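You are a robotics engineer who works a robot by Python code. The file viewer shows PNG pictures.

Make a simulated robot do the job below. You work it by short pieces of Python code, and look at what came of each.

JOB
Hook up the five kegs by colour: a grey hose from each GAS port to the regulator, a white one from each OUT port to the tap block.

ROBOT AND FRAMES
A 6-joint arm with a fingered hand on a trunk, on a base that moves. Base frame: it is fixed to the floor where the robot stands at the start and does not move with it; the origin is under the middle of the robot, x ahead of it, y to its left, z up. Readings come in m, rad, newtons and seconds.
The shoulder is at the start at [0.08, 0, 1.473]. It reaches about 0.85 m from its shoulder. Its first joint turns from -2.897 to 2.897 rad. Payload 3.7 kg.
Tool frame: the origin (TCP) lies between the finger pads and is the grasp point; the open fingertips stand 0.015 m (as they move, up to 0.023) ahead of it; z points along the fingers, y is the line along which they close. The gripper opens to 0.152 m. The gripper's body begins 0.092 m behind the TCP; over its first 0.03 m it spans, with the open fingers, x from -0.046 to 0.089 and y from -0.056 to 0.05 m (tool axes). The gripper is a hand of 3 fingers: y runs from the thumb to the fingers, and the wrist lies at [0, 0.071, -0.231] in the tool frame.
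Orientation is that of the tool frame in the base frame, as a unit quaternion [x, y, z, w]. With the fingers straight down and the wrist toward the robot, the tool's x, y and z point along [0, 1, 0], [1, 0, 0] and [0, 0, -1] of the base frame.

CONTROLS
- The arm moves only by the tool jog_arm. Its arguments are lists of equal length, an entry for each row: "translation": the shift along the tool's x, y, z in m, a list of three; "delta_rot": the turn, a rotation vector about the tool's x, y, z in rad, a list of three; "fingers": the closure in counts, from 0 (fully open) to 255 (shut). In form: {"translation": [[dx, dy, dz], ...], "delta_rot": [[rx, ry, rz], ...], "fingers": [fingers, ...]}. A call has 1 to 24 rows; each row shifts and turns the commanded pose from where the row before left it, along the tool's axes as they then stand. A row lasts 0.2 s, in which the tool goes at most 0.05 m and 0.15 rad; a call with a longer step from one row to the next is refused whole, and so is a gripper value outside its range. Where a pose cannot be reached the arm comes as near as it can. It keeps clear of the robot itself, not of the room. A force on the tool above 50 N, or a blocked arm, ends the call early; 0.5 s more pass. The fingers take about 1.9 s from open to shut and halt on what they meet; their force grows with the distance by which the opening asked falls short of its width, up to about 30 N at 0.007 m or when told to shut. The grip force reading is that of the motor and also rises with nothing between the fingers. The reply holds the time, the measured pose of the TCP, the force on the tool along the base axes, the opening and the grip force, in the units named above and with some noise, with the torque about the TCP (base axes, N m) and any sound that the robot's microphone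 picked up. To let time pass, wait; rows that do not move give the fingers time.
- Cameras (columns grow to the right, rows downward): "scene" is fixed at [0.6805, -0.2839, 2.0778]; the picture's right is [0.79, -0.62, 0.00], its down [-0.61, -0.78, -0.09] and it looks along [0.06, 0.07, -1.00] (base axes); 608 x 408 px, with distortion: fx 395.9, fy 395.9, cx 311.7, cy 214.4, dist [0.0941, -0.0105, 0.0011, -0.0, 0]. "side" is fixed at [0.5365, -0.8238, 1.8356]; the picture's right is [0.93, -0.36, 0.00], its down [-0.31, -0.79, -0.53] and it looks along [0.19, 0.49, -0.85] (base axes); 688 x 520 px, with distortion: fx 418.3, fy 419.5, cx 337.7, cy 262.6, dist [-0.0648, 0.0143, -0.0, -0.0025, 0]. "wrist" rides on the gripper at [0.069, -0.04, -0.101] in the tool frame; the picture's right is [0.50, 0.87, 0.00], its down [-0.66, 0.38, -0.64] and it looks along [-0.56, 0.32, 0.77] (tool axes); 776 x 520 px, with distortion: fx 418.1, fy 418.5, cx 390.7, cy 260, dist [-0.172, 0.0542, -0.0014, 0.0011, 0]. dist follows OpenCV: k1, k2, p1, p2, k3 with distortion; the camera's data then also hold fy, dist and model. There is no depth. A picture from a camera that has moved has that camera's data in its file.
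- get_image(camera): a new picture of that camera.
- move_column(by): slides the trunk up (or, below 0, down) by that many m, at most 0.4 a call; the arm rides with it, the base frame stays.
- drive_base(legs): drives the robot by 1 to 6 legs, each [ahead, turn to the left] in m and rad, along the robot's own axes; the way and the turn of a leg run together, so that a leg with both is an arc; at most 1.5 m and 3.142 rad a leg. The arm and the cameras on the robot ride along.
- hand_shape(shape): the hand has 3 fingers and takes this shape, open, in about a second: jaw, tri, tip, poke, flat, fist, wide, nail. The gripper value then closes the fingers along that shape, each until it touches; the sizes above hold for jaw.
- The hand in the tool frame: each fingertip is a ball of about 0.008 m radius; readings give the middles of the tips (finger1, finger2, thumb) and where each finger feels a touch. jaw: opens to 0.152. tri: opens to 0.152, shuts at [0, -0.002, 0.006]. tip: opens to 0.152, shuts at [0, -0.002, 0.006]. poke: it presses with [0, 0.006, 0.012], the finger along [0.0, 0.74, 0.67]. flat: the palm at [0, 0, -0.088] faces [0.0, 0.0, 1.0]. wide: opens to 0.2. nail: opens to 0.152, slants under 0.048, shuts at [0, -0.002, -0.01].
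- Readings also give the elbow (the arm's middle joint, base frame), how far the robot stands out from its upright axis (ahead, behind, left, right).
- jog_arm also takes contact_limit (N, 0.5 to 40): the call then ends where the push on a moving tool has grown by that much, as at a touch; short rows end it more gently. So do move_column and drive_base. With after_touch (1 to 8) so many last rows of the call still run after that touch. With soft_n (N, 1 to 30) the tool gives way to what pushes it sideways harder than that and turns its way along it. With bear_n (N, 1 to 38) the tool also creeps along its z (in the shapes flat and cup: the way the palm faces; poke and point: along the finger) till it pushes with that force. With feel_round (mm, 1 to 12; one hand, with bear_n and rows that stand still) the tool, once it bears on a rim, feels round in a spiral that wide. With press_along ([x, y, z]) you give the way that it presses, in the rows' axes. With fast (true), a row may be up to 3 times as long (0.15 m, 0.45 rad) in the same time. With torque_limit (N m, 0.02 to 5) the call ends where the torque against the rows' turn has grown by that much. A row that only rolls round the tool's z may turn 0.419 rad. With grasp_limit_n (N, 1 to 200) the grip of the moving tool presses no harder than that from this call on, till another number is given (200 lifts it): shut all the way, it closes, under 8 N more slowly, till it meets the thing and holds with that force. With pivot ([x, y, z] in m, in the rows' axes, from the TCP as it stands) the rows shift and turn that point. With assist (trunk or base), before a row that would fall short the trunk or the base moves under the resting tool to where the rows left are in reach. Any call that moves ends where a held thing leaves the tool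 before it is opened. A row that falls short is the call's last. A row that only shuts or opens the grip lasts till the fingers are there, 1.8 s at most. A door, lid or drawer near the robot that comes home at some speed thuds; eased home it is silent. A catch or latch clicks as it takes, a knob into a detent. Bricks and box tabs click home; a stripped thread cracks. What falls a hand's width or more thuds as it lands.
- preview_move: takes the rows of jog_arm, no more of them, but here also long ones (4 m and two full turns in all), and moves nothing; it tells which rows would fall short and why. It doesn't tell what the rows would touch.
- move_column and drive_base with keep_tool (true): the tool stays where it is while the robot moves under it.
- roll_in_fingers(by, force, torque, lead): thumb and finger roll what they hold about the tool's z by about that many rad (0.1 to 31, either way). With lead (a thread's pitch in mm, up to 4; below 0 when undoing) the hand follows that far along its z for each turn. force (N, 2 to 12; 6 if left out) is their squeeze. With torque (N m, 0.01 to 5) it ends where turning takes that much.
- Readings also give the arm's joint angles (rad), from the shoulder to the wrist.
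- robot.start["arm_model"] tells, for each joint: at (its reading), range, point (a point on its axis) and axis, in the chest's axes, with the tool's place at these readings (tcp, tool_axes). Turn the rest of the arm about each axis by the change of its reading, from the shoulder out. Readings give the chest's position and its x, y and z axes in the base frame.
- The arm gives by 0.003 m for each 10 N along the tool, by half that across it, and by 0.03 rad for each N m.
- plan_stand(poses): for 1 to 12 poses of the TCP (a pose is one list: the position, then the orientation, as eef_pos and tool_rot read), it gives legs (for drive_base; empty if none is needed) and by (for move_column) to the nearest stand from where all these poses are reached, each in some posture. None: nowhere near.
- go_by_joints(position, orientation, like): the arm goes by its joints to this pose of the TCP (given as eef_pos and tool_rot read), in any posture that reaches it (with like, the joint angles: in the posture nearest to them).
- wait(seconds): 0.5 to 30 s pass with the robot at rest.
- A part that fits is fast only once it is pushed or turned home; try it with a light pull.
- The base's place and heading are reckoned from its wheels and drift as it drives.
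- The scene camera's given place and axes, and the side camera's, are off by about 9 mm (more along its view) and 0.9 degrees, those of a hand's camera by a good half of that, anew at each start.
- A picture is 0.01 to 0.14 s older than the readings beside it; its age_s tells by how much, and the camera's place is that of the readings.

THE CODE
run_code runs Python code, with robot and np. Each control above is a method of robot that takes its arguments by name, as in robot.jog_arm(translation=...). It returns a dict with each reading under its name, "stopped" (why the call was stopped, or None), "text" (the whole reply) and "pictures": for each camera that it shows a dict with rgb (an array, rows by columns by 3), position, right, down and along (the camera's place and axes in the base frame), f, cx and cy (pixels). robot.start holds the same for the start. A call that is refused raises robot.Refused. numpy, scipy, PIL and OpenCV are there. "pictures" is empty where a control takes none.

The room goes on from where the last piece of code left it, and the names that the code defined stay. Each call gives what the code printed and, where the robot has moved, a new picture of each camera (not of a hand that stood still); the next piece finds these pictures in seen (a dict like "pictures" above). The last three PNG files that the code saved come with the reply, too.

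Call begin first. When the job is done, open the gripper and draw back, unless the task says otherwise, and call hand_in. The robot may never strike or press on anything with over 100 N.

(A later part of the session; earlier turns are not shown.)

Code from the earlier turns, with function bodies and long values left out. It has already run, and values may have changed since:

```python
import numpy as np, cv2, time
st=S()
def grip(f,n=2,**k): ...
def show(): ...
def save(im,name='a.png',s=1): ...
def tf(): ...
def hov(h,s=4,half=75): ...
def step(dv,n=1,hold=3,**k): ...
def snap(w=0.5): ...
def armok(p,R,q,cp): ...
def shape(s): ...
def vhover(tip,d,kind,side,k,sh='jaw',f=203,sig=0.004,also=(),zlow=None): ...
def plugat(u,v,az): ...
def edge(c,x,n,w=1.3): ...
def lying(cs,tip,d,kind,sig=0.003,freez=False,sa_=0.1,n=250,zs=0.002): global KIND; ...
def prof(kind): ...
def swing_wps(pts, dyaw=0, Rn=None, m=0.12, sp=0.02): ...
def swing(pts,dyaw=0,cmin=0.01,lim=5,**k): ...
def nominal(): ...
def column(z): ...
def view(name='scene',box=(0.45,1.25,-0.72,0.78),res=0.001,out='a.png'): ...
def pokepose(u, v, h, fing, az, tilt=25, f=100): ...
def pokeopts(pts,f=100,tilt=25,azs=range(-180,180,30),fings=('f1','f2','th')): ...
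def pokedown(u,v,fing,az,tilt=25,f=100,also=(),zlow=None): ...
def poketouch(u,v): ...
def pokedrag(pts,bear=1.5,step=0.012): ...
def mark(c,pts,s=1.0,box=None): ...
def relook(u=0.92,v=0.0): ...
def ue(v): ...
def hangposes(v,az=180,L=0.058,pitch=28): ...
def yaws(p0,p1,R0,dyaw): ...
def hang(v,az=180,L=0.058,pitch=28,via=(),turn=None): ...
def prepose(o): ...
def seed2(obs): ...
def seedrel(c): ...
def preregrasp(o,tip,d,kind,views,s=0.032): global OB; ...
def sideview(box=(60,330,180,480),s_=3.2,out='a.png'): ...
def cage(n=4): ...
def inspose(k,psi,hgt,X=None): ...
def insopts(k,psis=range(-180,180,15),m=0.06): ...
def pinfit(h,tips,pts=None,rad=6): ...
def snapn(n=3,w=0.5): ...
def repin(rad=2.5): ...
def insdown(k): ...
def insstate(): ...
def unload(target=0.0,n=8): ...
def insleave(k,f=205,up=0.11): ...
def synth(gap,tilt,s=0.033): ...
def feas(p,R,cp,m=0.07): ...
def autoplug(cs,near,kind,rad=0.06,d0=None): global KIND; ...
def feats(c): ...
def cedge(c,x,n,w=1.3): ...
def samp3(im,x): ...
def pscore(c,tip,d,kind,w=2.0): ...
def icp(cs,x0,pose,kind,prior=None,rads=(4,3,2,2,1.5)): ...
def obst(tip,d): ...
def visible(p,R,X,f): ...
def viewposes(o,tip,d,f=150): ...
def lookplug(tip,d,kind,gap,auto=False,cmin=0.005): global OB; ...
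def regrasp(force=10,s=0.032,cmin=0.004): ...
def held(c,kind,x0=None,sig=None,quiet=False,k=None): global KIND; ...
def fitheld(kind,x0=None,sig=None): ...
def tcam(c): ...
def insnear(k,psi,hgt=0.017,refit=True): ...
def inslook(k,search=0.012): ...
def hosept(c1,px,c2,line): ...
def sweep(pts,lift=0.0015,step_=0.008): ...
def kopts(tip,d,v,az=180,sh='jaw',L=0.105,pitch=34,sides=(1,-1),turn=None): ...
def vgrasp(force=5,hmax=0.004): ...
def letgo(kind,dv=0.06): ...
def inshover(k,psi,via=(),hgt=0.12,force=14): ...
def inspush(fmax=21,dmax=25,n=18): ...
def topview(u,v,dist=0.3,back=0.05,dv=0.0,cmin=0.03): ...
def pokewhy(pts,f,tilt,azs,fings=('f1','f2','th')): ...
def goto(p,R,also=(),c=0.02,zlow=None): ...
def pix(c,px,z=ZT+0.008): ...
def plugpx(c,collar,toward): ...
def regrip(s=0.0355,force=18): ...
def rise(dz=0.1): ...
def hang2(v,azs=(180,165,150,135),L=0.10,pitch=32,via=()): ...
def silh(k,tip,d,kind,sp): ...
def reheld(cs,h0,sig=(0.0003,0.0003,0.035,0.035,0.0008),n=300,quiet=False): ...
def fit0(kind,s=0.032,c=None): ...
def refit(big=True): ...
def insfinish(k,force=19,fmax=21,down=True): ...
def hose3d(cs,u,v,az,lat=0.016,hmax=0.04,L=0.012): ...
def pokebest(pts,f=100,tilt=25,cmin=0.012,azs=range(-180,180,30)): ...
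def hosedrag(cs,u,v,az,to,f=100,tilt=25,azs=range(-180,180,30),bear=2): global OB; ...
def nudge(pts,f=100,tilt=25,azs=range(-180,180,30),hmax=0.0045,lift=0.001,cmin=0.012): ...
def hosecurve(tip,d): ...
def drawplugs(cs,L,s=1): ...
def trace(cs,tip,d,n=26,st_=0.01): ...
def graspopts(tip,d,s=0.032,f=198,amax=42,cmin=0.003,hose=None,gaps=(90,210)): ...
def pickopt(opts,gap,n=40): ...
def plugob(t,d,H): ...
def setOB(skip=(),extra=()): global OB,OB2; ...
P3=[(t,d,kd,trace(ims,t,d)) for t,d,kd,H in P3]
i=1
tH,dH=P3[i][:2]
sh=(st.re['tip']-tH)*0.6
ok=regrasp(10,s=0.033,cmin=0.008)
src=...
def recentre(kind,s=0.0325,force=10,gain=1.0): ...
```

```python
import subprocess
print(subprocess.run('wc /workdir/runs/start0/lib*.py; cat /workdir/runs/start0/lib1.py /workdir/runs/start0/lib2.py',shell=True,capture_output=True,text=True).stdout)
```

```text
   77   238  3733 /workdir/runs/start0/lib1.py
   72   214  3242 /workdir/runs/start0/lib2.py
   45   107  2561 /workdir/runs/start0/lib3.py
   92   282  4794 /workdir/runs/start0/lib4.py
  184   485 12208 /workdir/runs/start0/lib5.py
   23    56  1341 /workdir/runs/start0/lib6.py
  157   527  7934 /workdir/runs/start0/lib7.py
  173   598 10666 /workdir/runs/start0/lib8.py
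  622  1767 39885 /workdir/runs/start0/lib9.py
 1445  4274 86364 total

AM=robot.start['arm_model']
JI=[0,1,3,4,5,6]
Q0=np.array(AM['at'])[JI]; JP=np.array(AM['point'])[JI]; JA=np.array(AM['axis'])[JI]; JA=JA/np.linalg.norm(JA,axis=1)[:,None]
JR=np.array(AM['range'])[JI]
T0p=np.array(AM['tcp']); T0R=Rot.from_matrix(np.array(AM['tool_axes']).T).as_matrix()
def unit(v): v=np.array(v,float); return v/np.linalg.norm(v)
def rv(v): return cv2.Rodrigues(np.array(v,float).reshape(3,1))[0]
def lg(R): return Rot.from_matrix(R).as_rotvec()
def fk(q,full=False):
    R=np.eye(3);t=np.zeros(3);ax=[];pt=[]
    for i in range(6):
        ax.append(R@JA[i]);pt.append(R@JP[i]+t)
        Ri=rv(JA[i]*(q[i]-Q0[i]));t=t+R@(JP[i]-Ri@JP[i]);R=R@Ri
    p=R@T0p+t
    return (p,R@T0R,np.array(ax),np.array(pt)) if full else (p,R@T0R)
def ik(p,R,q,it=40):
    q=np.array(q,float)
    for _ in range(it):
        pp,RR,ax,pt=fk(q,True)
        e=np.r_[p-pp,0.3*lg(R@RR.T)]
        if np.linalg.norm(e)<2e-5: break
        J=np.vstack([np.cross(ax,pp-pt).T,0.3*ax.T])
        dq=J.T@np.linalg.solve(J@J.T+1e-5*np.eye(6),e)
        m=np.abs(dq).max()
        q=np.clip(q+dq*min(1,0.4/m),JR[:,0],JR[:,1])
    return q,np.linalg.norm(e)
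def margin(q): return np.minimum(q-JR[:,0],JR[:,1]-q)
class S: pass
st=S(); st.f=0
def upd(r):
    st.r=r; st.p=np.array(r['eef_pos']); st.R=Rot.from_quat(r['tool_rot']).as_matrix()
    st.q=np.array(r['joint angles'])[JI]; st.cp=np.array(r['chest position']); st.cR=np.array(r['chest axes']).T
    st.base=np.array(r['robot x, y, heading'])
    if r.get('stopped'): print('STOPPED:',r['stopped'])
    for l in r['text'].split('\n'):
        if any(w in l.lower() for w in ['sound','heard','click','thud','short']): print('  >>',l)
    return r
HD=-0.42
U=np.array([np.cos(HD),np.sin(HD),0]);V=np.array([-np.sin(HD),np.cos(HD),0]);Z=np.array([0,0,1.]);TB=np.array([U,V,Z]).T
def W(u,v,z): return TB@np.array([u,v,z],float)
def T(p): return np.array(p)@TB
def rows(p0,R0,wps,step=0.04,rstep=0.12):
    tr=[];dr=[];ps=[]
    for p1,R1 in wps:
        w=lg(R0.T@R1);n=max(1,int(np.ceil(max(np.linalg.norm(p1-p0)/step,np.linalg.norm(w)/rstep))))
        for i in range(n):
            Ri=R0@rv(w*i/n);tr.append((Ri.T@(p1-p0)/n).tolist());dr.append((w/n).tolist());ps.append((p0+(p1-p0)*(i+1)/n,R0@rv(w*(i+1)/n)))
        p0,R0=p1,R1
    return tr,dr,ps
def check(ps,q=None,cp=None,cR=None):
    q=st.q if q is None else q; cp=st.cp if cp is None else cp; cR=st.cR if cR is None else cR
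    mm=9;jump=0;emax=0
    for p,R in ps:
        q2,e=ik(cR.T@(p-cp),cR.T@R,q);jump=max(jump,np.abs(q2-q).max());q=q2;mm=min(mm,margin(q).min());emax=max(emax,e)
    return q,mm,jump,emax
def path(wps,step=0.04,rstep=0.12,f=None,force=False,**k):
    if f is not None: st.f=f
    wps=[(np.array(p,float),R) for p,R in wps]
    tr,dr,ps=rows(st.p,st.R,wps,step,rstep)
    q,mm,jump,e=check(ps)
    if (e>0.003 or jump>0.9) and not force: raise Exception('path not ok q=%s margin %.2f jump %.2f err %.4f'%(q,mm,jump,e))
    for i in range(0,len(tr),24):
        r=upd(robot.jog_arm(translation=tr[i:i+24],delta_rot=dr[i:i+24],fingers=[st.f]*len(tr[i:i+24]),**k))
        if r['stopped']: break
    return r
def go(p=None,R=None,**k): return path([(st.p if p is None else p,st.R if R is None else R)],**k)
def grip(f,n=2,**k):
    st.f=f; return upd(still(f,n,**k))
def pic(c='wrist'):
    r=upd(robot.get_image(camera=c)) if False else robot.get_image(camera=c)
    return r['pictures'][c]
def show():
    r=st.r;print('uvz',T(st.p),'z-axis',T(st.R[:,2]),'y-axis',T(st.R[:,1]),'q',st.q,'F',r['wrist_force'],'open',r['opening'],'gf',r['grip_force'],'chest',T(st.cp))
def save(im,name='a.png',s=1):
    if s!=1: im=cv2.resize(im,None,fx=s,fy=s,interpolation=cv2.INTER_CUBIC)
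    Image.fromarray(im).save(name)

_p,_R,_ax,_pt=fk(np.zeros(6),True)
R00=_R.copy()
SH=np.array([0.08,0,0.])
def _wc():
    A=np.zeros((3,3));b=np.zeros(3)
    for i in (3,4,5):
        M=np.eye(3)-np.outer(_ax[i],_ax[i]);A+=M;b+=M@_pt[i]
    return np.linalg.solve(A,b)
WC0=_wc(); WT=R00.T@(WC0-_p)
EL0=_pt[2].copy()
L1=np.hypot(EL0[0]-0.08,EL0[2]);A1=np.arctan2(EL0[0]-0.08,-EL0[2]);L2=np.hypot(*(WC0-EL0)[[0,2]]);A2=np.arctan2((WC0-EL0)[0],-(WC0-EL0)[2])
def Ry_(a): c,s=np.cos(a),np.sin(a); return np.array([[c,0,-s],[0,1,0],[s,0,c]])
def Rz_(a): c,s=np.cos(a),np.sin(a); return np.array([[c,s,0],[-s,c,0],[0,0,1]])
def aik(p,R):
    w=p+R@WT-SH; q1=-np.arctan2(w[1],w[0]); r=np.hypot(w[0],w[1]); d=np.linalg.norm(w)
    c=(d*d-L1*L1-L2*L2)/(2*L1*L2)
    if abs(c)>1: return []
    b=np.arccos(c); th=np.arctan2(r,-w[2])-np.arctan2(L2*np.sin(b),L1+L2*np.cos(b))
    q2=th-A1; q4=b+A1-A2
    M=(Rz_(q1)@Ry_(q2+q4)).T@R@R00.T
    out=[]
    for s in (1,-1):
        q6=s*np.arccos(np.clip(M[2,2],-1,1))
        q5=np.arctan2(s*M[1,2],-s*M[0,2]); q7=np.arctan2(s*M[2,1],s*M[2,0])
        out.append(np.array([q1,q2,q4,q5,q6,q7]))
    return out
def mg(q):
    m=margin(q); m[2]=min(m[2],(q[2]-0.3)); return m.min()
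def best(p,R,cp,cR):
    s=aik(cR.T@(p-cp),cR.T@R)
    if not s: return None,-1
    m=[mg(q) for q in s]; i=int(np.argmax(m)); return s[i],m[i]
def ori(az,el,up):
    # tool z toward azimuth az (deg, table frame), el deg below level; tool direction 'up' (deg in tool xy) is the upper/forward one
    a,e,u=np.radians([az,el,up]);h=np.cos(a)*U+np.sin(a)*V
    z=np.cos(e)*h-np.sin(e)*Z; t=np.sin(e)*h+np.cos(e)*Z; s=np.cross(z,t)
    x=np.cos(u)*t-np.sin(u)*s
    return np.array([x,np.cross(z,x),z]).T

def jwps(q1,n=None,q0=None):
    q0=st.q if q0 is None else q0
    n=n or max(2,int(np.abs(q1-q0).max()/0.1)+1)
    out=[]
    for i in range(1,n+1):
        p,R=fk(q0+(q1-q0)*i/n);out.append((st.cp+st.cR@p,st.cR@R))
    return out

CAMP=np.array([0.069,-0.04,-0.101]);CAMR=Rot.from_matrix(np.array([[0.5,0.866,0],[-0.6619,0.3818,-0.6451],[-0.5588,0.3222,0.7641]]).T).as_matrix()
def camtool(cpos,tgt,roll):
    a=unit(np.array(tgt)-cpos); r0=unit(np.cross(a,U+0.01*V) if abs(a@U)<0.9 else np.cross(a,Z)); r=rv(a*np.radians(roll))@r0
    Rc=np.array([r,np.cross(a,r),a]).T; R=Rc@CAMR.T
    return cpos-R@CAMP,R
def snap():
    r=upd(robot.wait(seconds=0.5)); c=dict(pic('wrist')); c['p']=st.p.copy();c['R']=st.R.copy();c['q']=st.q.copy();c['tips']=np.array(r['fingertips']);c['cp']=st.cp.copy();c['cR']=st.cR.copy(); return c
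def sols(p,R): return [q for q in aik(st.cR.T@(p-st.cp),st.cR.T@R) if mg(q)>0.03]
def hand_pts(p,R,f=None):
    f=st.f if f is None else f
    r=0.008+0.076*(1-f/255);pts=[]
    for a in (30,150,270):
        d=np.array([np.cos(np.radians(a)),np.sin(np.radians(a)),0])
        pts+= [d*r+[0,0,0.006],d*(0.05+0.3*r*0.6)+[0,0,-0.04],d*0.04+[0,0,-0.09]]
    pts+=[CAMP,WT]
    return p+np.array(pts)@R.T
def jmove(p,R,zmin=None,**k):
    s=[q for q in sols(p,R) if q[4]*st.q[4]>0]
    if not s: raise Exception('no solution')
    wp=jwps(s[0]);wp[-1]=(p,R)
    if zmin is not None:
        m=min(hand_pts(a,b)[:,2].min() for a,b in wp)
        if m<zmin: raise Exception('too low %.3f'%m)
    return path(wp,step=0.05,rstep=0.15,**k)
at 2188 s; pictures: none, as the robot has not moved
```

```python
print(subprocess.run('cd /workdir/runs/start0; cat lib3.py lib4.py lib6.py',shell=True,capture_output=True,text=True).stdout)
```

```text
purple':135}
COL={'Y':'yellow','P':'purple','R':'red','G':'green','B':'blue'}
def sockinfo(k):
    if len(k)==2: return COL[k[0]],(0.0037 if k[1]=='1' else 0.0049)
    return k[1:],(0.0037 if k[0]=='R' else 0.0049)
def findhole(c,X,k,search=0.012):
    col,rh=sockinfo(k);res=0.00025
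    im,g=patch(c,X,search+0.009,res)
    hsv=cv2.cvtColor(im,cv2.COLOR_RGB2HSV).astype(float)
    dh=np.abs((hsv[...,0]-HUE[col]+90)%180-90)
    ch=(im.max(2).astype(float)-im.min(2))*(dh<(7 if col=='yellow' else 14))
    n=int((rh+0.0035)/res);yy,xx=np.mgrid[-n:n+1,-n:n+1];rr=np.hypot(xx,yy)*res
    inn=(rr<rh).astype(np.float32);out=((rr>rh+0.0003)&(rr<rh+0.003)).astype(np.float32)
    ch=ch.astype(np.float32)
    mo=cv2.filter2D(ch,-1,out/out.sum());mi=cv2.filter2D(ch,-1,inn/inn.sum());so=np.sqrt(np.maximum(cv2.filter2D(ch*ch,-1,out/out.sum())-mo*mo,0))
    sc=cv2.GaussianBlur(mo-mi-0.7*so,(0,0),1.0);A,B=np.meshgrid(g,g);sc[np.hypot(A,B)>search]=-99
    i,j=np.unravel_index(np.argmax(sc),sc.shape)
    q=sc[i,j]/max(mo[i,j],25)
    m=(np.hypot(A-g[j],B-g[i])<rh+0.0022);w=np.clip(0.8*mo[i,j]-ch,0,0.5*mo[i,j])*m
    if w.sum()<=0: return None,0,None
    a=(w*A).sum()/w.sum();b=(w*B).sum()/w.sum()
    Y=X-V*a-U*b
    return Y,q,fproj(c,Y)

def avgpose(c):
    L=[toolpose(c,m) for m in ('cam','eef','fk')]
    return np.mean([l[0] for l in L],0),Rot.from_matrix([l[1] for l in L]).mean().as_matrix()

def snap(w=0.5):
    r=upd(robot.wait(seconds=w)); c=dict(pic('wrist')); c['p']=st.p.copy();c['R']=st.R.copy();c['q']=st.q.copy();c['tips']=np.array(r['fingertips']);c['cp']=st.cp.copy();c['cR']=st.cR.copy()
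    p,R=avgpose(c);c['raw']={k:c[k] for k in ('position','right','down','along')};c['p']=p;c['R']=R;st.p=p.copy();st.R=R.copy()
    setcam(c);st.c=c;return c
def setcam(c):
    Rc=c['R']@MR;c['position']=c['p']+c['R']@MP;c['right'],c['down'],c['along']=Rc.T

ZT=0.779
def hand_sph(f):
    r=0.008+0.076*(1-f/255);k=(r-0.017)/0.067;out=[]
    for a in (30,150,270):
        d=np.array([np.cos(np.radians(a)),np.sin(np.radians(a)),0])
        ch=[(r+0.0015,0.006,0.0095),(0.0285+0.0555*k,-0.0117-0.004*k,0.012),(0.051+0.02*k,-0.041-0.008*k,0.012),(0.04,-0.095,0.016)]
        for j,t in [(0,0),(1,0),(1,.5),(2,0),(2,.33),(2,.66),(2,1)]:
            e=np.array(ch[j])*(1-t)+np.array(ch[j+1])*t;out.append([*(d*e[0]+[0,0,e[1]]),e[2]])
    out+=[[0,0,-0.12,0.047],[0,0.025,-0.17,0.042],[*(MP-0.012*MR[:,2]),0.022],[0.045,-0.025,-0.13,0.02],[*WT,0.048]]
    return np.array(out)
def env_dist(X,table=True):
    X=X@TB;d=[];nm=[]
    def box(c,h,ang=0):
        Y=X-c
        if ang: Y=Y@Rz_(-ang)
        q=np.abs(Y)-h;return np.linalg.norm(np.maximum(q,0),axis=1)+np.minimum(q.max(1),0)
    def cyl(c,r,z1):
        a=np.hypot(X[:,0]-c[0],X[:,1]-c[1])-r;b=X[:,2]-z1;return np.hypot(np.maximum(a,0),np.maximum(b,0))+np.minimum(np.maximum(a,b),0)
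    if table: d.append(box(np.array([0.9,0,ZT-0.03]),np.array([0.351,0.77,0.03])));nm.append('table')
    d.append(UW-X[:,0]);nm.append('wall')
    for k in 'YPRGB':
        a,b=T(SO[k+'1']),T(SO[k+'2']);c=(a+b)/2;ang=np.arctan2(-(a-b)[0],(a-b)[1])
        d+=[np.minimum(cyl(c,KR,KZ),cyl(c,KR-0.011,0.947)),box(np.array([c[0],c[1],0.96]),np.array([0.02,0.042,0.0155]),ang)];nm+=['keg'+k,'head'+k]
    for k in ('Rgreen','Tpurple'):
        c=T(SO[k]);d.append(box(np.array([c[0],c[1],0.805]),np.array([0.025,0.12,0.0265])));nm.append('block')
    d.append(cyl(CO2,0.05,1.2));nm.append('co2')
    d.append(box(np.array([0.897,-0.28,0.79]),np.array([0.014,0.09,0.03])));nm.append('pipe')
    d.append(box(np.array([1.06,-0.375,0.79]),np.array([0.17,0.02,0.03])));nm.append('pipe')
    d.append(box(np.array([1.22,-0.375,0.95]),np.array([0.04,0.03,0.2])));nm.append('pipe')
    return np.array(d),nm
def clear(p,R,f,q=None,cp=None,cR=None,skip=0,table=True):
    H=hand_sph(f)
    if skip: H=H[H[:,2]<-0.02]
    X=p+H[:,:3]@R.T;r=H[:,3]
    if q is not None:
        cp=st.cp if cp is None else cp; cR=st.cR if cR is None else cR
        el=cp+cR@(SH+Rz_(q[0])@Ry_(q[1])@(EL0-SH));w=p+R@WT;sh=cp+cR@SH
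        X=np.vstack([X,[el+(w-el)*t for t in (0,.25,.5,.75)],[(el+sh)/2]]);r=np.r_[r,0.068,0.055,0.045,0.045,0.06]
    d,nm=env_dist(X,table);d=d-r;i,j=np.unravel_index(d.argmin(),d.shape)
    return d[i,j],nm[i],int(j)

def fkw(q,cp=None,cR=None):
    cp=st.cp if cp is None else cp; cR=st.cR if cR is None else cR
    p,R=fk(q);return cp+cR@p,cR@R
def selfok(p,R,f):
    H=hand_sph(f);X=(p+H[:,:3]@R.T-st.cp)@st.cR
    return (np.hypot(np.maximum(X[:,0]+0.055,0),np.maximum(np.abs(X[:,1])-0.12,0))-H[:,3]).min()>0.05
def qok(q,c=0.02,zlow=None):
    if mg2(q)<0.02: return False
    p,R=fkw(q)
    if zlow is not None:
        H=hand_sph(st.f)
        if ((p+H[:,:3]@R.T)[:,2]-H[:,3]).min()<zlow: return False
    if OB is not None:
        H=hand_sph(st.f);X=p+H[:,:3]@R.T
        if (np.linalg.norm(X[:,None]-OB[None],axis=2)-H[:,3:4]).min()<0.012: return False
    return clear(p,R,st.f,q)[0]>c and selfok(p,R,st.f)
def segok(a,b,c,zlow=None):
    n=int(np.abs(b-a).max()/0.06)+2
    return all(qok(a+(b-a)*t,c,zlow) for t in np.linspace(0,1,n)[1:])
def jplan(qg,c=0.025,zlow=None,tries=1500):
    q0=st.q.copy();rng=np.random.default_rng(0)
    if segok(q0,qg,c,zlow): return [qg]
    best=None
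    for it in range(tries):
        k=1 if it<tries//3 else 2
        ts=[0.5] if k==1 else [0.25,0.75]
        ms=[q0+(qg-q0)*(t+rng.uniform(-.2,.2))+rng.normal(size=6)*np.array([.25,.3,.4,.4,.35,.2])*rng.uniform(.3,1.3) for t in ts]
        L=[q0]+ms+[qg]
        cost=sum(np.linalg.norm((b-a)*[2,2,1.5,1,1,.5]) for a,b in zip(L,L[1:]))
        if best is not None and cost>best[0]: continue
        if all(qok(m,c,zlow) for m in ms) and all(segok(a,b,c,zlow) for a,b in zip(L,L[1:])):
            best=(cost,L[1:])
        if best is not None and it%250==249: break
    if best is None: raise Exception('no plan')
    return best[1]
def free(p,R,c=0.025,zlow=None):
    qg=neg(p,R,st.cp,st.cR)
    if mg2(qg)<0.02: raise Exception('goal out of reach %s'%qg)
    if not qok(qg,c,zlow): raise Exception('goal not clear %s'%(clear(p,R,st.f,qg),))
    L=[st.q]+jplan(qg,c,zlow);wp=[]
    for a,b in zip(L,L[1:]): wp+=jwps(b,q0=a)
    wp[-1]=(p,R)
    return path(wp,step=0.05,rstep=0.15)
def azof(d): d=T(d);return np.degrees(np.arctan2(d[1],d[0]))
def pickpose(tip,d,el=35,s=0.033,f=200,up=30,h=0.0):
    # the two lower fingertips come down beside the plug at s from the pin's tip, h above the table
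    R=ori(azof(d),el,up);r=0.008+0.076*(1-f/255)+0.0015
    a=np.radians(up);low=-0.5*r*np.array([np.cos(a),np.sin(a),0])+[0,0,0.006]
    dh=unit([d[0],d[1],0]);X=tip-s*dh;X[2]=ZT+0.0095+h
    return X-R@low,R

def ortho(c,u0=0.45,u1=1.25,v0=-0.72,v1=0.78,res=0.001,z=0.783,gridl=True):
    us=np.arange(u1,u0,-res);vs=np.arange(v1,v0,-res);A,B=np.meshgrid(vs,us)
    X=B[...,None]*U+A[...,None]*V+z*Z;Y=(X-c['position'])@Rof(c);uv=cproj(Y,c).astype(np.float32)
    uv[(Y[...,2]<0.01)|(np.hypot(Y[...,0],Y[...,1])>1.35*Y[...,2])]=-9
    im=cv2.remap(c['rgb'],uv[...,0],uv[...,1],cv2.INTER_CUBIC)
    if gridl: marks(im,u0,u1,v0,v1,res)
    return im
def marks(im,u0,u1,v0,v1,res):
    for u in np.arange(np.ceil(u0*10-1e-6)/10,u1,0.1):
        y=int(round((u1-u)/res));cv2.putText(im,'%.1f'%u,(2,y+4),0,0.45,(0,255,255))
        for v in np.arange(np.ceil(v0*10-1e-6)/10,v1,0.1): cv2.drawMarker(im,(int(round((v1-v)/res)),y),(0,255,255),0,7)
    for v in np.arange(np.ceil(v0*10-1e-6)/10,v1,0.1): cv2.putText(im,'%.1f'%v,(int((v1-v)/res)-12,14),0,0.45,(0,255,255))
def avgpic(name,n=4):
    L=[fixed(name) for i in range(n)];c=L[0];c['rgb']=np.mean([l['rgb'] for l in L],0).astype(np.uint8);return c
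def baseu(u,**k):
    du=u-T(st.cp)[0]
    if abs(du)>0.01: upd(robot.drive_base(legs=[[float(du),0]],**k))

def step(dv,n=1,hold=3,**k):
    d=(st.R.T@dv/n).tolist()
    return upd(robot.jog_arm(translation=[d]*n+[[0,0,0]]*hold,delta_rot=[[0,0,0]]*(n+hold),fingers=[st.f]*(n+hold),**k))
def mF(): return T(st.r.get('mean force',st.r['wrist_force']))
at 2188 s; pictures: none, as the robot has not moved
```

View /workdir/runs/start0/lib5.py

```text
     1	
     2	def prof(kind):
     3	    rp=0.0031 if kind=='g' else PINW
     4	    return [[(0,rp-0.0008),(0.0008,rp),(0.0155,rp)],[(0.0152,0.0066),(0.0165,0.0076),(0.040,0.008),(0.046,0.0042)],[(0.046,0.0042),(0.0525,0.004)]]
     5	_t=np.linspace(0,2*np.pi,32,endpoint=False)
     6	def frame(d):
     7	    a=np.cross(d,[0.31,0.57,0.76]);a/=np.linalg.norm(a);return a,np.cross(d,a)
     8	def inside(h,X,tol=0.3):
     9	    e=np.roll(h,-1,0)-h;n=np.stack([e[:,1],-e[:,0]],1)/(np.linalg.norm(e,axis=1)[:,None]+1e-9)
    10	    return (((X[:,None]-h[None])*n[None]).sum(2)<-tol).all(1)
    11	def sil(c,tip,d,kind,sp=3.0):
    12	    a,b=frame(d);ci=np.cos(_t)[:,None]*a+np.sin(_t)[:,None]*b;Rc=c.get('Rc');Rc=Rof(c) if Rc is None else Rc;parts=[]
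    13	    for pr in prof(kind):
    14	        X=np.vstack([tip-s*d+r*ci for s,r in pr]);uv=cproj((X-c['position'])@Rc,c)
    15	        i=cv2.convexHull(uv.astype(np.float32),returnPoints=False)[:,0];h=uv[i];H=X[i]
    16	        if np.sum(h[:,0]*np.roll(h[:,1],-1)-h[:,1]*np.roll(h[:,0],-1))<0: h=h[::-1];H=H[::-1]
    17	        parts.append((h,H))
    18	    out=[]
    19	    for j,(h,H) in enumerate(parts):
    20	        e=np.roll(h,-1,0)-h;E=np.roll(H,-1,0)-H;L=np.linalg.norm(e,axis=1)+1e-9;cs=np.r_[0,np.cumsum(L)]
    21	        t=np.arange(0,cs[-1],sp);k=np.searchsorted(cs,t,'right')-1;f=((t-cs[k])/L[k])[:,None]
    22	        x=h[k]+f*e[k];X=H[k]+f*E[k];n=np.stack([e[k,1],-e[k,0]],1)/L[k][:,None]
    23	        ok=np.ones(len(x),bool)
    24	        for jj,(h2,_) in enumerate(parts):
    25	            if jj!=j: ok&=~inside(h2,x,-0.3)
    26	        if j==2:
    27	            ax=cproj((np.array([tip-0.05*d,tip-0.06*d])-c['position'])@Rc,c);ok&=n@unit(ax[1]-ax[0])<0.5
    28	        out.append(np.c_[x,n,X,np.full(len(x),j)][ok])
    29	    return np.vstack(out)
    30	def feats(c):
    31	    if 'pn' in c: return
    32	    im=cv2.GaussianBlur(c['rgb'].astype(np.float32),(0,0),0.7);s=im.sum(2)+12
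    33	    a=(im[...,0]-im[...,2])/s;g=(im[...,1]-im[...,0])/s
    34	    teal=np.clip((g-0.03)/0.05,0,1)
    35	    sat=(im.max(2)-im.min(2))/s
    36	    c['pn']=(np.clip((0.21-sat)/0.13,0,1)*(1-teal)).astype(np.float32);c['teal']=cv2.dilate(teal.astype(np.float32),np.ones((3,3)));c['li']=np.log(s).astype(np.float32);c['Rc']=Rof(c)
    37	def samp(im,x):
    38	    x=np.asarray(x,np.float32);sh=x.shape[:-1];x=x.reshape(1,-1,2)
    39	    return cv2.remap(im,x[...,0],x[...,1],cv2.INTER_LINEAR).reshape(sh)
    40	def edge(c,x,n,w=1.3):
    41	    pi,po=samp(c['pn'],x-w*n),samp(c['pn'],x+w*n)
    42	    return np.maximum(pi-po,0)+np.minimum(np.abs(samp(c['li'],x-w*n)-samp(c['li'],x+w*n))*1.2,0.7)*np.minimum(pi,po)
    43	def pscore(c,tip,d,kind,w=2.0):
    44	    S=sil(c,tip,d,kind);x,n=S[:,:2],S[:,2:4];wt=np.where(S[:,7]==1,1,1.6)
    45	    pi=samp(c['pn'],x-w*n);t=samp(c['teal'],x-w*n)
    46	    return (wt*(edge(c,x,n,w)+0.5*(pi-1)*(1-0.85*t))).sum()/wt.sum()
    47	def icp(cs,x0,pose,kind,prior=None,rads=(5,3,2,2,1.5)):
    48	    x0=np.array(x0,float)
    49	    for rad in rads:
    50	        D=[]
    51	        for c in cs:
    52	            tip,d=pose(x0,c);S=sil(c,tip,d,kind,2.0);x,n=S[:,:2],S[:,2:4];o=np.arange(-rad,rad+.01,0.25)
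    53	            e=edge(c,x[:,None]+o[None,:,None]*n[:,None],np.broadcast_to(n[:,None],(len(x),len(o),2)));k=(e*(1-0.3*(o/rad)**2)).argmax(1);v=e[np.arange(len(x)),k]
    54	            ok=(v>0.25)&(samp(c['teal'],x-2.5*n)<0.3)&(k>0)&(k<len(o)-1)
    55	            D.append((c,(x+o[k][:,None]*n)[ok],n[ok],S[ok,4:7]-tip,d,np.sqrt(v[ok])))
    56	        def res(xx):
    57	            out=[]
    58	            for c,y,n,X,d0,w in D:
    59	                tip,d=pose(xx,c);Rr=rv(np.cross(d0,d))
    60	                out.append(w*((cproj((tip+X@Rr.T-c['position'])@c['Rc'],c)-y)*n).sum(1))
    61	            if prior: out.append(prior(xx))
    62	            return np.concatenate(out)
    63	        s=least_squares(res,x0,loss='soft_l1',f_scale=0.7,x_scale='jac',max_nfev=12);x0=s.x
    64	    return x0,np.sqrt(np.mean(np.minimum(s.fun**2,4))),len(s.fun)
    65	def rsearch(fn,x0,sig,n=250,it=5,seed=0):
    66	    rng=np.random.default_rng(seed);sig=np.array(sig,float);X=x0+rng.normal(size=(n,len(x0)))*sig;X[0]=x0;v=np.array([fn(x) for x in X])
    67	    for k in range(it):
    68	        o=np.argsort(-v)[:8];X=X[o];v=v[o];sig=sig*0.5
    69	        Y=X[rng.integers(0,8,n//3)]+rng.normal(size=(n//3,len(x0)))*sig;X=np.vstack([X,Y]);v=np.r_[v,[fn(y) for y in Y]]
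    70	    return X[v.argmax()],v.max()
    71	def lying(cs,tip,d,kind,sig=0.003,freez=False):
    72	    cs=cs if isinstance(cs,list) else [cs]
    73	    for c in cs: feats(c)
    74	    def pose(x,c=None):
    75	        dd=np.array([np.cos(x[2])*np.cos(x[4]),np.sin(x[2])*np.cos(x[4]),np.sin(x[4])]);return np.array([x[0],x[1],x[3]])+0.028*dd,dd
    76	    m=tip-0.028*d;z0=m[2] if freez else ZT+0.008;x0=np.array([m[0],m[1],np.arctan2(d[1],d[0]),z0,np.arcsin(d[2]) if freez else 0])
    77	    x,v=rsearch(lambda x:np.mean([pscore(c,*pose(x),kind) for c in cs]),x0,[sig,sig,0.08,0.002*freez,0.08*freez],n=150,it=4)
    78	    x,e,n=icp(cs,x,pose,kind,lambda x:np.array([(x[3]-z0)/(0.005 if freez else 0.00005),x[4]/(0.3 if freez else 0.003)]))
    79	    t2,d2=pose(x);print('lying fit score %.2f rms %.2f n %d tip'%(v,e,n),T(t2),'az %.1f el %.1f'%(azof(d2),np.degrees(x[4])),'moved',np.round(T(t2-tip)*1000,1))
    80	    return t2,d2
    81	def overlay(c,tip,d,kind,s=3,half=110,extra=None):
    82	    S=sil(c,tip,d,kind,2.5);m=np.round(fproj(c,tip-0.022*d)).astype(int);x0=int(np.clip(m[0]-half,0,776-2*half));y0=int(np.clip(m[1]-half,0,520-2*half))
    83	    im=cv2.resize(c['rgb'][y0:y0+2*half,x0:x0+2*half],None,fx=s,fy=s,interpolation=cv2.INTER_CUBIC)
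    84	    im=(255*(im/255.)**0.8).astype(np.uint8)
    85	    for x in S[:,:2]:
    86	        u=np.round((x-[x0,y0]+.5)*s-.5).astype(int);cv2.circle(im,(int(u[0]),int(u[1])),1,(255,255,0),-1)
    87	    for X in (extra or []): poly(im,c,X,(255,0,255),s=s,off=(x0,y0))
    88	    return im
    89	
    90	def toolcam(c):
    91	    k=dict(c);k['position']=MP;k['right'],k['down'],k['along']=MR.T;k.pop('pn',None);feats(k);return k
    92	def held(c,kind,up=30,x0=None,sig=None,lat=None,quiet=False):
    93	    k=toolcam(c);a=np.radians(up);e1=np.array([np.cos(a),np.sin(a),0]);e2=np.array([-np.sin(a),np.cos(a),0]);ez=np.array([0,0,1.])
    94	    if lat is None:
    95	        t=c['tips'];j=np.argsort(t@e1)[:2];lat=float((t[j]@e2).mean())
    96	    def pose(x,c=None):
    97	        d=unit(ez+np.tan(x[2])*e1+np.tan(x[3])*e2);return x[0]*e1+x[1]*e2+0.006*ez+x[4]*d,d
    98	    x0=np.array([-0.008,lat,0.5,0,0.033] if x0 is None else x0);x0[1]=lat
    99	    x,v=rsearch(lambda x:pscore(k,*pose(x),kind),x0,sig or [0.003,0.0003,0.2,0.1,0.003],n=400,it=5)
   100	    x,e,n=icp([k],x,pose,kind,lambda x:np.array([(x[1]-lat)/0.0002]),rads=(3,2,2,1.5,1.5))
   101	    tip,d=pose(x)
   102	    if not quiet: print('held: score %.2f rms %.2f n %d  off %.1f lat %.1f tilt %.1f side %.1f s %.1f'%(v,e,n,x[0]*1e3,x[1]*1e3,np.degrees(x[2]),np.degrees(x[3]),x[4]*1e3),'tip',tip)
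   103	    return dict(x=x,tip=tip,d=d,k=k,kind=kind,v=v,e=e,n=n)
   104	def hov(h,**k): return overlay(h['k'],h['tip'],h['d'],h['kind'],**k)
   105	
   106	_g=np.mgrid[150:330:1.5,300:460:1.5];GX=np.stack([_g[1].ravel(),_g[0].ravel()],1).astype(np.float32)
   107	def hullsof(c,tip,d,kind):
   108	    a,b=frame(d);ci=np.cos(_t)[:,None]*a+np.sin(_t)[:,None]*b
   109	    return [cv2.convexHull(cproj((np.vstack([tip-s*d+r*ci for s,r in pr])-c['position'])@c['Rc'],c).astype(np.float32))[:,0] for pr in prof(kind)]
   110	def rims(c,tip,d,kind):
   111	    a,b=frame(d);out=[];t=np.linspace(0,6.283,40,endpoint=False);ci=np.cos(t)[:,None]*a+np.sin(t)[:,None]*b
   112	    for s,r,lim in ((0.0525,0.004,-0.1),(0.040,0.008,0.3)):
   113	        X=tip-s*d+r*ci;v=c['position']-(tip-s*d);v=unit(v-(v@d)*d);ok=ci@v>lim
   114	        x=cproj((X-c['position'])@c['Rc'],c);e=np.roll(x,-1,0)-np.roll(x,1,0);n=np.stack([e[:,1],-e[:,0]],1);n/=np.linalg.norm(n,axis=1)[:,None]
   115	        out.append(np.c_[x,n,X][ok])
   116	    return out
   117	def hpose(x,c=None):
   118	    d=unit([np.tan(x[2]),np.tan(x[3]),1]);return np.array([x[0],x[1],0.005])+x[4]*d,d
   119	def held(c,kind,x0=None,sig=None,quiet=False):
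   120	    k=toolcam(c);tips=c['tips'];pn,teal=k['pn'],k['teal']
   121	    fm=np.zeros(pn.shape,np.uint8)
   122	    for t in (tips[0],tips[2]):
   123	        e=unit([t[0],t[1],0]);pts=[]
   124	        for X,r in ((t+0.0015*e,0.0105),(t+0.013*e-[0,0,0.018],0.0135),(t+0.036*e-[0,0,0.046],0.014)):
   125	            m=fproj(k,X);rr=r*418/np.linalg.norm(X-MP);pts.append(m+rr*np.c_[np.cos(_t),np.sin(_t)])
   126	        cv2.fillConvexPoly(fm,cv2.convexHull(np.round(np.vstack(pts)).astype(np.int32)),1)
   127	    front=(fm*teal).astype(np.float32);k['front']=front
   128	    x0r,y0r=290,140;sub=lambda a:a[y0r:y0r+200,x0r:x0r+180]
   129	    val=sub(np.where(front>0.3,0,2*pn-1.0)).astype(np.float32)
   130	    def cons(x):
   131	        tip,d=hpose(x);r=np.linalg.norm(np.cross(tips-tip,d),axis=1);return (r-r.mean())
   132	    def score(x):
   133	        tip,d=hpose(x);m=np.zeros(val.shape,np.uint8)
   134	        for h in hullsof(k,tip,d,kind): cv2.fillConvexPoly(m,np.round((h-[x0r,y0r])*8).astype(np.int32),1,8,3)
   135	        R_=rims(k,tip,d,kind)[0];e=np.abs(samp(k['li'],R_[:,:2]+1.2*R_[:,2:4])-samp(k['li'],R_[:,:2]-1.2*R_[:,2:4]))
   136	        return val[m>0].sum()+400*np.minimum(e,0.3).mean()-15*np.sum((cons(x)/0.0007)**2)
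   137	    if x0 is None: x0=np.array([tips[:,0].mean()*2,tips[:,1].mean()*2,0,0,0.031]);sig=sig or [0.0007,0.0007,0.25,0.25,0.003]
   138	    x,v=rsearch(score,np.array(x0),sig or [0.0004,0.0004,0.05,0.05,0.001],n=600,it=6)
   139	    for rad in (3,2,2,1.5,1.5):
   140	        tip,d=hpose(x);S=sil(k,tip,d,kind,1.5);o=np.arange(-rad,rad+.01,0.25);D=[]
   141	        xx,n=S[:,:2],S[:,2:4];e=edge(k,xx[:,None]+o[None,:,None]*n[:,None],np.broadcast_to(n[:,None],(len(xx),len(o),2)));j=(e*(1-0.3*(o/rad)**2)).argmax(1);vv=e[np.arange(len(xx)),j];y=xx+o[j][:,None]*n
   142	        ok=(vv>0.2)&(samp(front,y+2*n)<0.2)&(samp(teal,y-2*n)<0.4)&(j>0)&(j<len(o)-1);D.append(np.c_[y,n,S[:,4:7]-tip,np.sqrt(vv)][ok])
   143	        for R_,w in zip(rims(k,tip,d,kind),(0.7,0.0)):
   144	            xx,n=R_[:,:2],R_[:,2:4];X=xx[:,None]+o[None,:,None]*n[:,None]
   145	            e=np.abs(samp(k['li'],X+n[:,None])-samp(k['li'],X-n[:,None]));j=(e*(1-0.3*(o/rad)**2)).argmax(1);vv=e[np.arange(len(xx)),j]
   146	            ok=(vv>0.05)&(j>0)&(j<len(o)-1)&(w>0);D.append(np.c_[xx+o[j][:,None]*n,n,R_[:,4:7]-tip,np.full(len(xx),w)][ok])
   147	        D=np.vstack(D);d0=d
   148	        def res(x):
   149	            tip,d=hpose(x);return np.r_[D[:,7]*((cproj((tip+D[:,4:7]@rv(np.cross(d0,d)).T-MP)@MR,k)-D[:,:2])*D[:,2:4]).sum(1),cons(x)/0.0003]
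   150	        s=least_squares(res,x,loss='soft_l1',f_scale=0.8,x_scale='jac',max_nfev=15);x=s.x
   151	    tip,d=hpose(x)
   152	    if not quiet: print('held: score %.0f rms %.2f n %d  centre %.1f %.1f tilt %.1f %.1f s %.1f'%(v,np.sqrt(np.mean(s.fun**2)),len(D),x[0]*1e3,x[1]*1e3,np.degrees(x[2]),np.degrees(x[3]),x[4]*1e3),'tip',tip,'cons',cons(x)*1e3)
   153	    return dict(x=x,tip=tip,d=d,k=k,kind=kind,v=v,D=D)
   154	def hov(h,s=4,half=75):
   155	    return overlay(h['k'],h['tip'],h['d'],h['kind'],s=s,half=half,extra=[r[:,4:7] for r in rims(h['k'],h['tip'],h['d'],h['kind'])[:0]])
   156	
   157	def edge(c,x,n,w=1.3):
   158	    pi,po=samp(c['pn'],x-w*n),samp(c['pn'],x+w*n);dl=samp(c['li'],x-w*n)-samp(c['li'],x+w*n)
   159	    if KIND=='w': e2=np.clip(dl*1.6,0,0.7)+np.clip(-dl*1.2,0,0.5)*np.minimum(pi,po)
   160	    else: e2=np.minimum(np.abs(dl)*1.2,0.7)*np.minimum(pi,0.4+0.6*po)
   161	    return np.minimum(np.maximum(pi-po,0)+e2,1.0)
   162	def pscore(c,tip,d,kind,w=2.0):
   163	    S=sil(c,tip,d,kind);x,n=S[:,:2],S[:,2:4];pin=S[:,7]==0
   164	    pi=samp(c['pn'],x-w*n);t=samp(c['teal'],x-w*n)
   165	    e=edge(c,x,n,w)+0.5*(pi-1)*(1-0.85*t)
   166	    e=np.where(pin,np.maximum(e,np.minimum(np.abs(samp(c['li'],x-w*n)-samp(c['li'],x+w*n))*1.2,0.5)*(1-t)),e)
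   167	    return e.mean()
   168	def lying(cs,tip,d,kind,sig=0.003,freez=False,sa_=0.1,n=250,zs=0.002):
   169	    global KIND;KIND=kind
   170	    cs=cs if isinstance(cs,list) else [cs]
   171	    for c in cs: feats(c)
   172	    e1,e2=frame(d)
   173	    def pose(x,c=None):
   174	        if freez: dd=unit(d+x[2]*e1+x[4]*e2)
   175	        else: dd=np.array([np.cos(x[2]),np.sin(x[2]),0])
   176	        return np.array([x[0],x[1],x[3]])+0.028*dd,dd
   177	    m=tip-0.028*d;z0=m[2] if freez else ZT+0.008;x0=np.array([m[0],m[1],0 if freez else np.arctan2(d[1],d[0]),z0,0])
   178	    sg=np.array([sig,sig,sa_,zs*freez,sa_*freez])
   179	    x,v=rsearch(lambda x:np.mean([pscore(c,*pose(x),kind,4.0)+pscore(c,*pose(x),kind,2.0) for c in cs])/2,x0,sg,n=n,it=3)
   180	    x,v=rsearch(lambda x:np.mean([pscore(c,*pose(x),kind) for c in cs]),x,np.array([0.001,0.001,0.05,0.001*freez,0.05*freez]),n=100,it=3)
   181	    x,e,n=icp(cs,x,pose,kind,lambda x:np.array([(x[3]-z0)/(0.02 if freez else 0.00005),x[4]/(1 if freez else 0.003)]))
   182	    t2,d2=pose(x);st.fit=v;print('fit score %.2f rms %.2f n %d tip'%(v,e,n),T(t2),'az %.1f el %.1f'%(azof(d2),np.degrees(np.arcsin(d2[2]))),'moved',np.round(T(t2-tip)*1000,1))
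   183	    return t2,d2
   184	KIND='g'
   185	
```

View /workdir/runs/start0/lib7.py

```text
     1	
     2	if 'CR' not in globals(): CR=np.eye(3);Ct=np.zeros(3)
     3	def upd(r):
     4	    st.r=r; st.p=CR@np.array(r['eef_pos'])+Ct; st.R=CR@Rot.from_quat(r['tool_rot']).as_matrix()
     5	    st.q=np.array(r['joint angles'])[JI]; st.cp=CR@np.array(r['chest position'])+Ct; st.cR=CR@np.array(r['chest axes']).T
     6	    if r.get('stopped'): print('STOPPED:',r['stopped'][:75])
     7	    for l in r['text'].split('\n'):
     8	        if l.startswith('heard') or 'bump' in l: print('  >>',l);st.heard=getattr(st,'heard','')+l
     9	    return r
    10	def snap(w=0.5):
    11	    r=upd(robot.wait(seconds=w)); c=dict(pic('wrist'))
    12	    for k in ('right','down','along'): c[k]=CR@c[k]
    13	    c['position']=CR@c['position']+Ct
    14	    c['p']=st.p.copy();c['R']=st.R.copy();c['q']=st.q.copy();c['tips']=np.array(r['fingertips']);c['cp']=st.cp.copy();c['cR']=st.cR.copy()
    15	    p,R=avgpose(c);c['p']=p;c['R']=R;st.p=p.copy();st.R=R.copy()
    16	    setcam(c);st.c=c;return c
    17	def correct(dR,dt):
    18	    global CR,Ct
    19	    CR=dR@CR;Ct=dR@Ct+dt;st.p=dR@st.p+dt;st.R=dR@st.R;st.cp=dR@st.cp+dt;st.cR=dR@st.cR
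    20	def vert(phi): return ori(phi,90,30)
    21	def hd(az): return np.cos(np.radians(az))*U+np.sin(np.radians(az))*V
    22	def heading(): return np.radians(azof(st.cR[:,0]))
    23	def lookpose(X,R,dist,uv=(388,150)):
    24	    d=ray(CT,uv)[1];return X-R@(MP+dist*d)
    25	if 'FILLED' not in globals(): FILLED=set()
    26	def holes(c,keys=None,search=0.008,shift=np.zeros(3),qmin=0.55):
    27	    out={}
    28	    for k in keys or SK:
    29	        if k in FILLED: continue
    30	        X=SO[k]+shift;Y=(X-c['position'])@Rof(c)
    31	        if Y[2]<0.05 or np.hypot(Y[0],Y[1])>1.2*Y[2]: continue
    32	        uv=fproj(c,X)
    33	        if not(14<uv[0]<762 and 14<uv[1]<506): continue
    34	        Y,q,uv=findhole(c,X,k,search)
    35	        if q>qmin: out[k]=(Y,uv)
    36	    return out
    37	def reloc(cs,search=0.022):
    38	    cs=cs if isinstance(cs,list) else [cs]
    39	    Ob=[(k,Y) for c in cs for k,(Y,uv) in holes(c,search=search).items()]
    40	    A=np.array([Y for k,Y in Ob]);B=np.array([SO[k] for k,Y in Ob]);ok=np.linalg.norm((B-A)-np.median(B-A,0),axis=1)<0.007
    41	    for it in range(2):
    42	        a,b=A[ok].mean(0),B[ok].mean(0);a_,b_=A[ok]-a,B[ok]-b
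    43	        th=np.arctan2(np.cross(a_,b_)[:,2].sum(),(a_*b_)[:,:2].sum()+0.002);dR=Rw(Z,np.degrees(th));dt=b-dR@a;dt[2]=0
    44	        e=np.linalg.norm(A@dR.T+dt-B,axis=1);n=ok.sum();ok=e<0.003
    45	    print('reloc n',n,'of',len(A),'shift',(T(b-a)*1000).round(1),'turn %.2f deg'%np.degrees(th),'res %.1f'%(1000*e[ok].mean()))
    46	    if n>=3: correct(dR,dt)
    47	def tuck():
    48	    qg=np.array([0,0.25,2.45,-0.6,-1.8,-2.0 if st.q[5]<0.5 else 2.0]);qg[3]*=1 if qg[5]<0 else -1
    49	    free(*fkw(qg),c=0.02)
    50	def stand(u,v):
    51	    b=T(st.cp)
    52	    if abs(v-b[1])>0.015:
    53	        if st.cp[2]<1.46: upd(robot.move_column(by=float(1.473-st.cp[2])))
    54	        tuck()
    55	        if b[0]>0.30: upd(robot.drive_base(legs=[[float(0.28-b[0]),0]]))
    56	        b=T(st.cp);a=-np.pi/2-heading()
    57	        upd(robot.drive_base(legs=[[0,float(a)],[float(b[1]-v),0]]))
    58	        upd(robot.drive_base(legs=[[0,float(-heading())]]))
    59	    baseu(u);print('stand',T(st.cp),'heading %.1f'%np.degrees(heading()))
    60	BU=np.array([0.08,0.12,0.16,0.2,0.24,0.28,0.32,0.36,0.4,0.44,0.47,0.5]);BZ=np.array([1.473,1.42,1.37,1.32,1.27])
    61	def cpof(bu,bz):
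    62	    h=st.cR[:,0].copy();h[2]=0;cp=st.cp+h*(bu-T(st.cp)[0])/(h@U);cp[2]=bz;return cp
    63	def armok(p,R,q,cp):
    64	    el=cp+st.cR@(SH+Rz_(q[0])@Ry_(q[1])@(EL0-SH));w=p+R@WT
    65	    X=np.array([el+(w-el)*t for t in (0,.3,.6)]);d=env_dist(X)[0].min(0)-[0.068,0.055,0.045]
    66	    if d.min()<ARMC: return False
    67	    H=hand_sph(200);X=np.vstack([p+H[:,:3]@R.T,el]);Y=(X-cp)@st.cR
    68	    return (np.hypot(np.maximum(Y[:,0]+0.055,0),np.maximum(np.abs(Y[:,1])-0.12,0))-np.r_[H[:,3],0.068]).min()>0.05 and np.hypot(*((w-cp)@st.cR-SH)[:2])>0.11
    69	ARMC=0.03
    70	def feas(p,R,cp,m=0.07):
    71	    q=neg(p,R,cp,st.cR)
    72	    return q if mg2(q)>m and armok(p,R,q,cp) else None
    73	def run_len(ps,cp,q0,m=0.07):
    74	    n=0;mm=9
    75	    for p,R in ps:
    76	        q=feas(p,R,cp,m)
    77	        if q is None or np.abs(q-q0).max()>0.7: break
    78	        n+=1;q0=q;mm=min(mm,mg2(q))
    79	    return n,mm
    80	def shift_ok(p,R,cpa,cpb,q):
    81	    for t in np.linspace(0,1,int(np.linalg.norm(cpb-cpa)/0.025)+2)[1:]:
    82	        q2=feas(p,R,cpa+(cpb-cpa)*t,0.03)
    83	        if q2 is None or np.abs(q2-q).max()>0.7: return None
    84	        q=q2
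    85	    return q
    86	def plan_carry(ps,p,R,cp,q,m=0.07):
    87	    plan=[];i=0
    88	    while i<len(ps):
    89	        n,mm=run_len(ps[i:],cp,q,m);best=(n+min(mm,0.25)*2+1.5*(i+n==len(ps))*(mm>0.12),n,None,q)
    90	        if not(i+n==len(ps) and mm>0.1):
    91	            for bu in BU:
    92	                for bz in BZ:
    93	                    c2=cpof(bu,bz);q2=feas(p,R,c2,0.04)
    94	                    if q2 is None: continue
    95	                    n2,mm2=run_len(ps[i:],c2,q2,m);sc=n2+min(mm2,0.25)*2-0.3-np.linalg.norm(c2-cp)-(1.473-bz)+1.5*(i+n2==len(ps))*(mm2>0.12)
    96	                    if n2>0 and sc>best[0]:
    97	                        a=np.r_[c2[:2],cp[2]];b=np.r_[cp[:2],c2[2]]
    98	                        for mid,order in ((a,'bz'),(b,'zb')):
    99	                            qa=shift_ok(p,R,cp,mid,q);qb=None if qa is None else shift_ok(p,R,mid,c2,qa)
   100	                            if qb is not None: best=(sc,n2,(c2,order),qb);break
   101	        _,n,mv,q=best
   102	        if n==0: return None,i
   103	        if mv: cp=mv[0]
   104	        if i+n<len(ps) and n>3: n-=1
   105	        plan.append((mv,i,i+n));i+=n;p,R=ps[i-1];q=neg(p,R,cp,st.cR)
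   106	    return plan,cp
   107	def do_shift(c2,order,keep=True):
   108	    for o in order:
   109	        if o=='b':
   110	            du=float((c2-st.cp)@st.cR[:,0])
   111	            if abs(du)>0.008: upd(robot.drive_base(legs=[[du,0]],keep_tool=keep))
   112	        elif abs(c2[2]-st.cp[2])>0.008: upd(robot.move_column(by=float(c2[2]-st.cp[2]),keep_tool=keep))
   113	def carry(wps,step=0.025,rstep=0.1,cmin=0.004,also=(),dry=False,**k):
   114	    tr,dr,ps=rows(st.p,st.R,list(wps),step,rstep);n=len(ps)
   115	    if cmin is not None:
   116	        cl=[clear(p,R,st.f,skip=1) for p,R in ps];j=int(np.argmin([c[0] for c in cl]))
   117	        if cl[j][0]<cmin: raise Exception('carry not clear at %s %s'%(T(ps[j][0]),cl[j]))
   118	    if len(also): ps=ps+rows(*ps[-1],list(also),step,rstep)[2]
   119	    plan,cp=plan_carry(ps,st.p,st.R,st.cp.copy(),st.q.copy())
   120	    if plan is None: raise Exception('carry out of reach at %d of %d: %s %s'%(cp,len(ps),T(ps[cp][0]),neg(*ps[cp],st.cp,st.cR)))
   121	    if dry: return plan
   122	    for mv,i,j in plan:
   123	        if i>=n and not mv: continue
   124	        if mv: do_shift(*mv);print('  stand ->',T(st.cp).round(3))
   125	        if i<n:
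   126	            r=path(ps[i:min(j,n)],step=step*1.2,rstep=min(rstep*1.2,0.149),**k)
   127	            if r['stopped']: return False
   128	        if j>=n and i>=n: break
   129	    return True
   130	def beststand(poses,m=0.08):
   131	    out=[]
   132	    for bu in BU:
   133	        for bz in BZ:
   134	            cp=cpof(bu,bz);Q=[feas(p,R,cp,m) for p,R in poses]
   135	            if all(q is not None for q in Q) and all(np.abs(a-b).max()<2.5 for a,b in zip(Q,Q[1:])):
   136	                out.append((min(0.3,min(mg2(q) for q in Q))-0.3*np.linalg.norm(cp-st.cp)-0.7*(1.473-bz),cp))
   137	    if not out: return None
   138	    return max(out,key=lambda o:o[0])
   139	def goto(p,R,also=(),c=0.02,zlow=None):
   140	    # empty hand: choose a stand, move there with the hand high if needed, then go by the joints
   141	    poses=[(p,R)]+list(also)
   142	    if not all(feas(a,b,st.cp,0.1) is not None for a,b in poses):
   143	        b=beststand(poses)
   144	        if b is None: raise Exception('no stand')
   145	        cp=b[1];done=False
   146	        for mid,order in ((np.r_[cp[:2],st.cp[2]],'bz'),(np.r_[st.cp[:2],cp[2]],'zb')):
   147	            qa=shift_ok(st.p,st.R,st.cp,mid,st.q)
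   148	            if qa is not None and shift_ok(st.p,st.R,mid,cp,qa) is not None: do_shift(cp,order);done=True;break
   149	        if not done:
   150	            if st.cp[2]<1.46: do_shift(np.r_[st.cp[:2],1.473],'z',False)
   151	            tuck();do_shift(cp,'b',False)
   152	            if cp[2]<1.46:
   153	                H=hand_sph(st.f);low=clear(st.p+(cp[2]-st.cp[2])*Z,st.R,st.f,st.q,cp,st.cR)[0]
   154	                if low<0.03: raise Exception('column would come too low')
   155	                do_shift(cp,'z',False)
   156	        print('  stand ->',T(st.cp).round(3))
   157	    return free(p,R,c=c,zlow=zlow)
   158	
```

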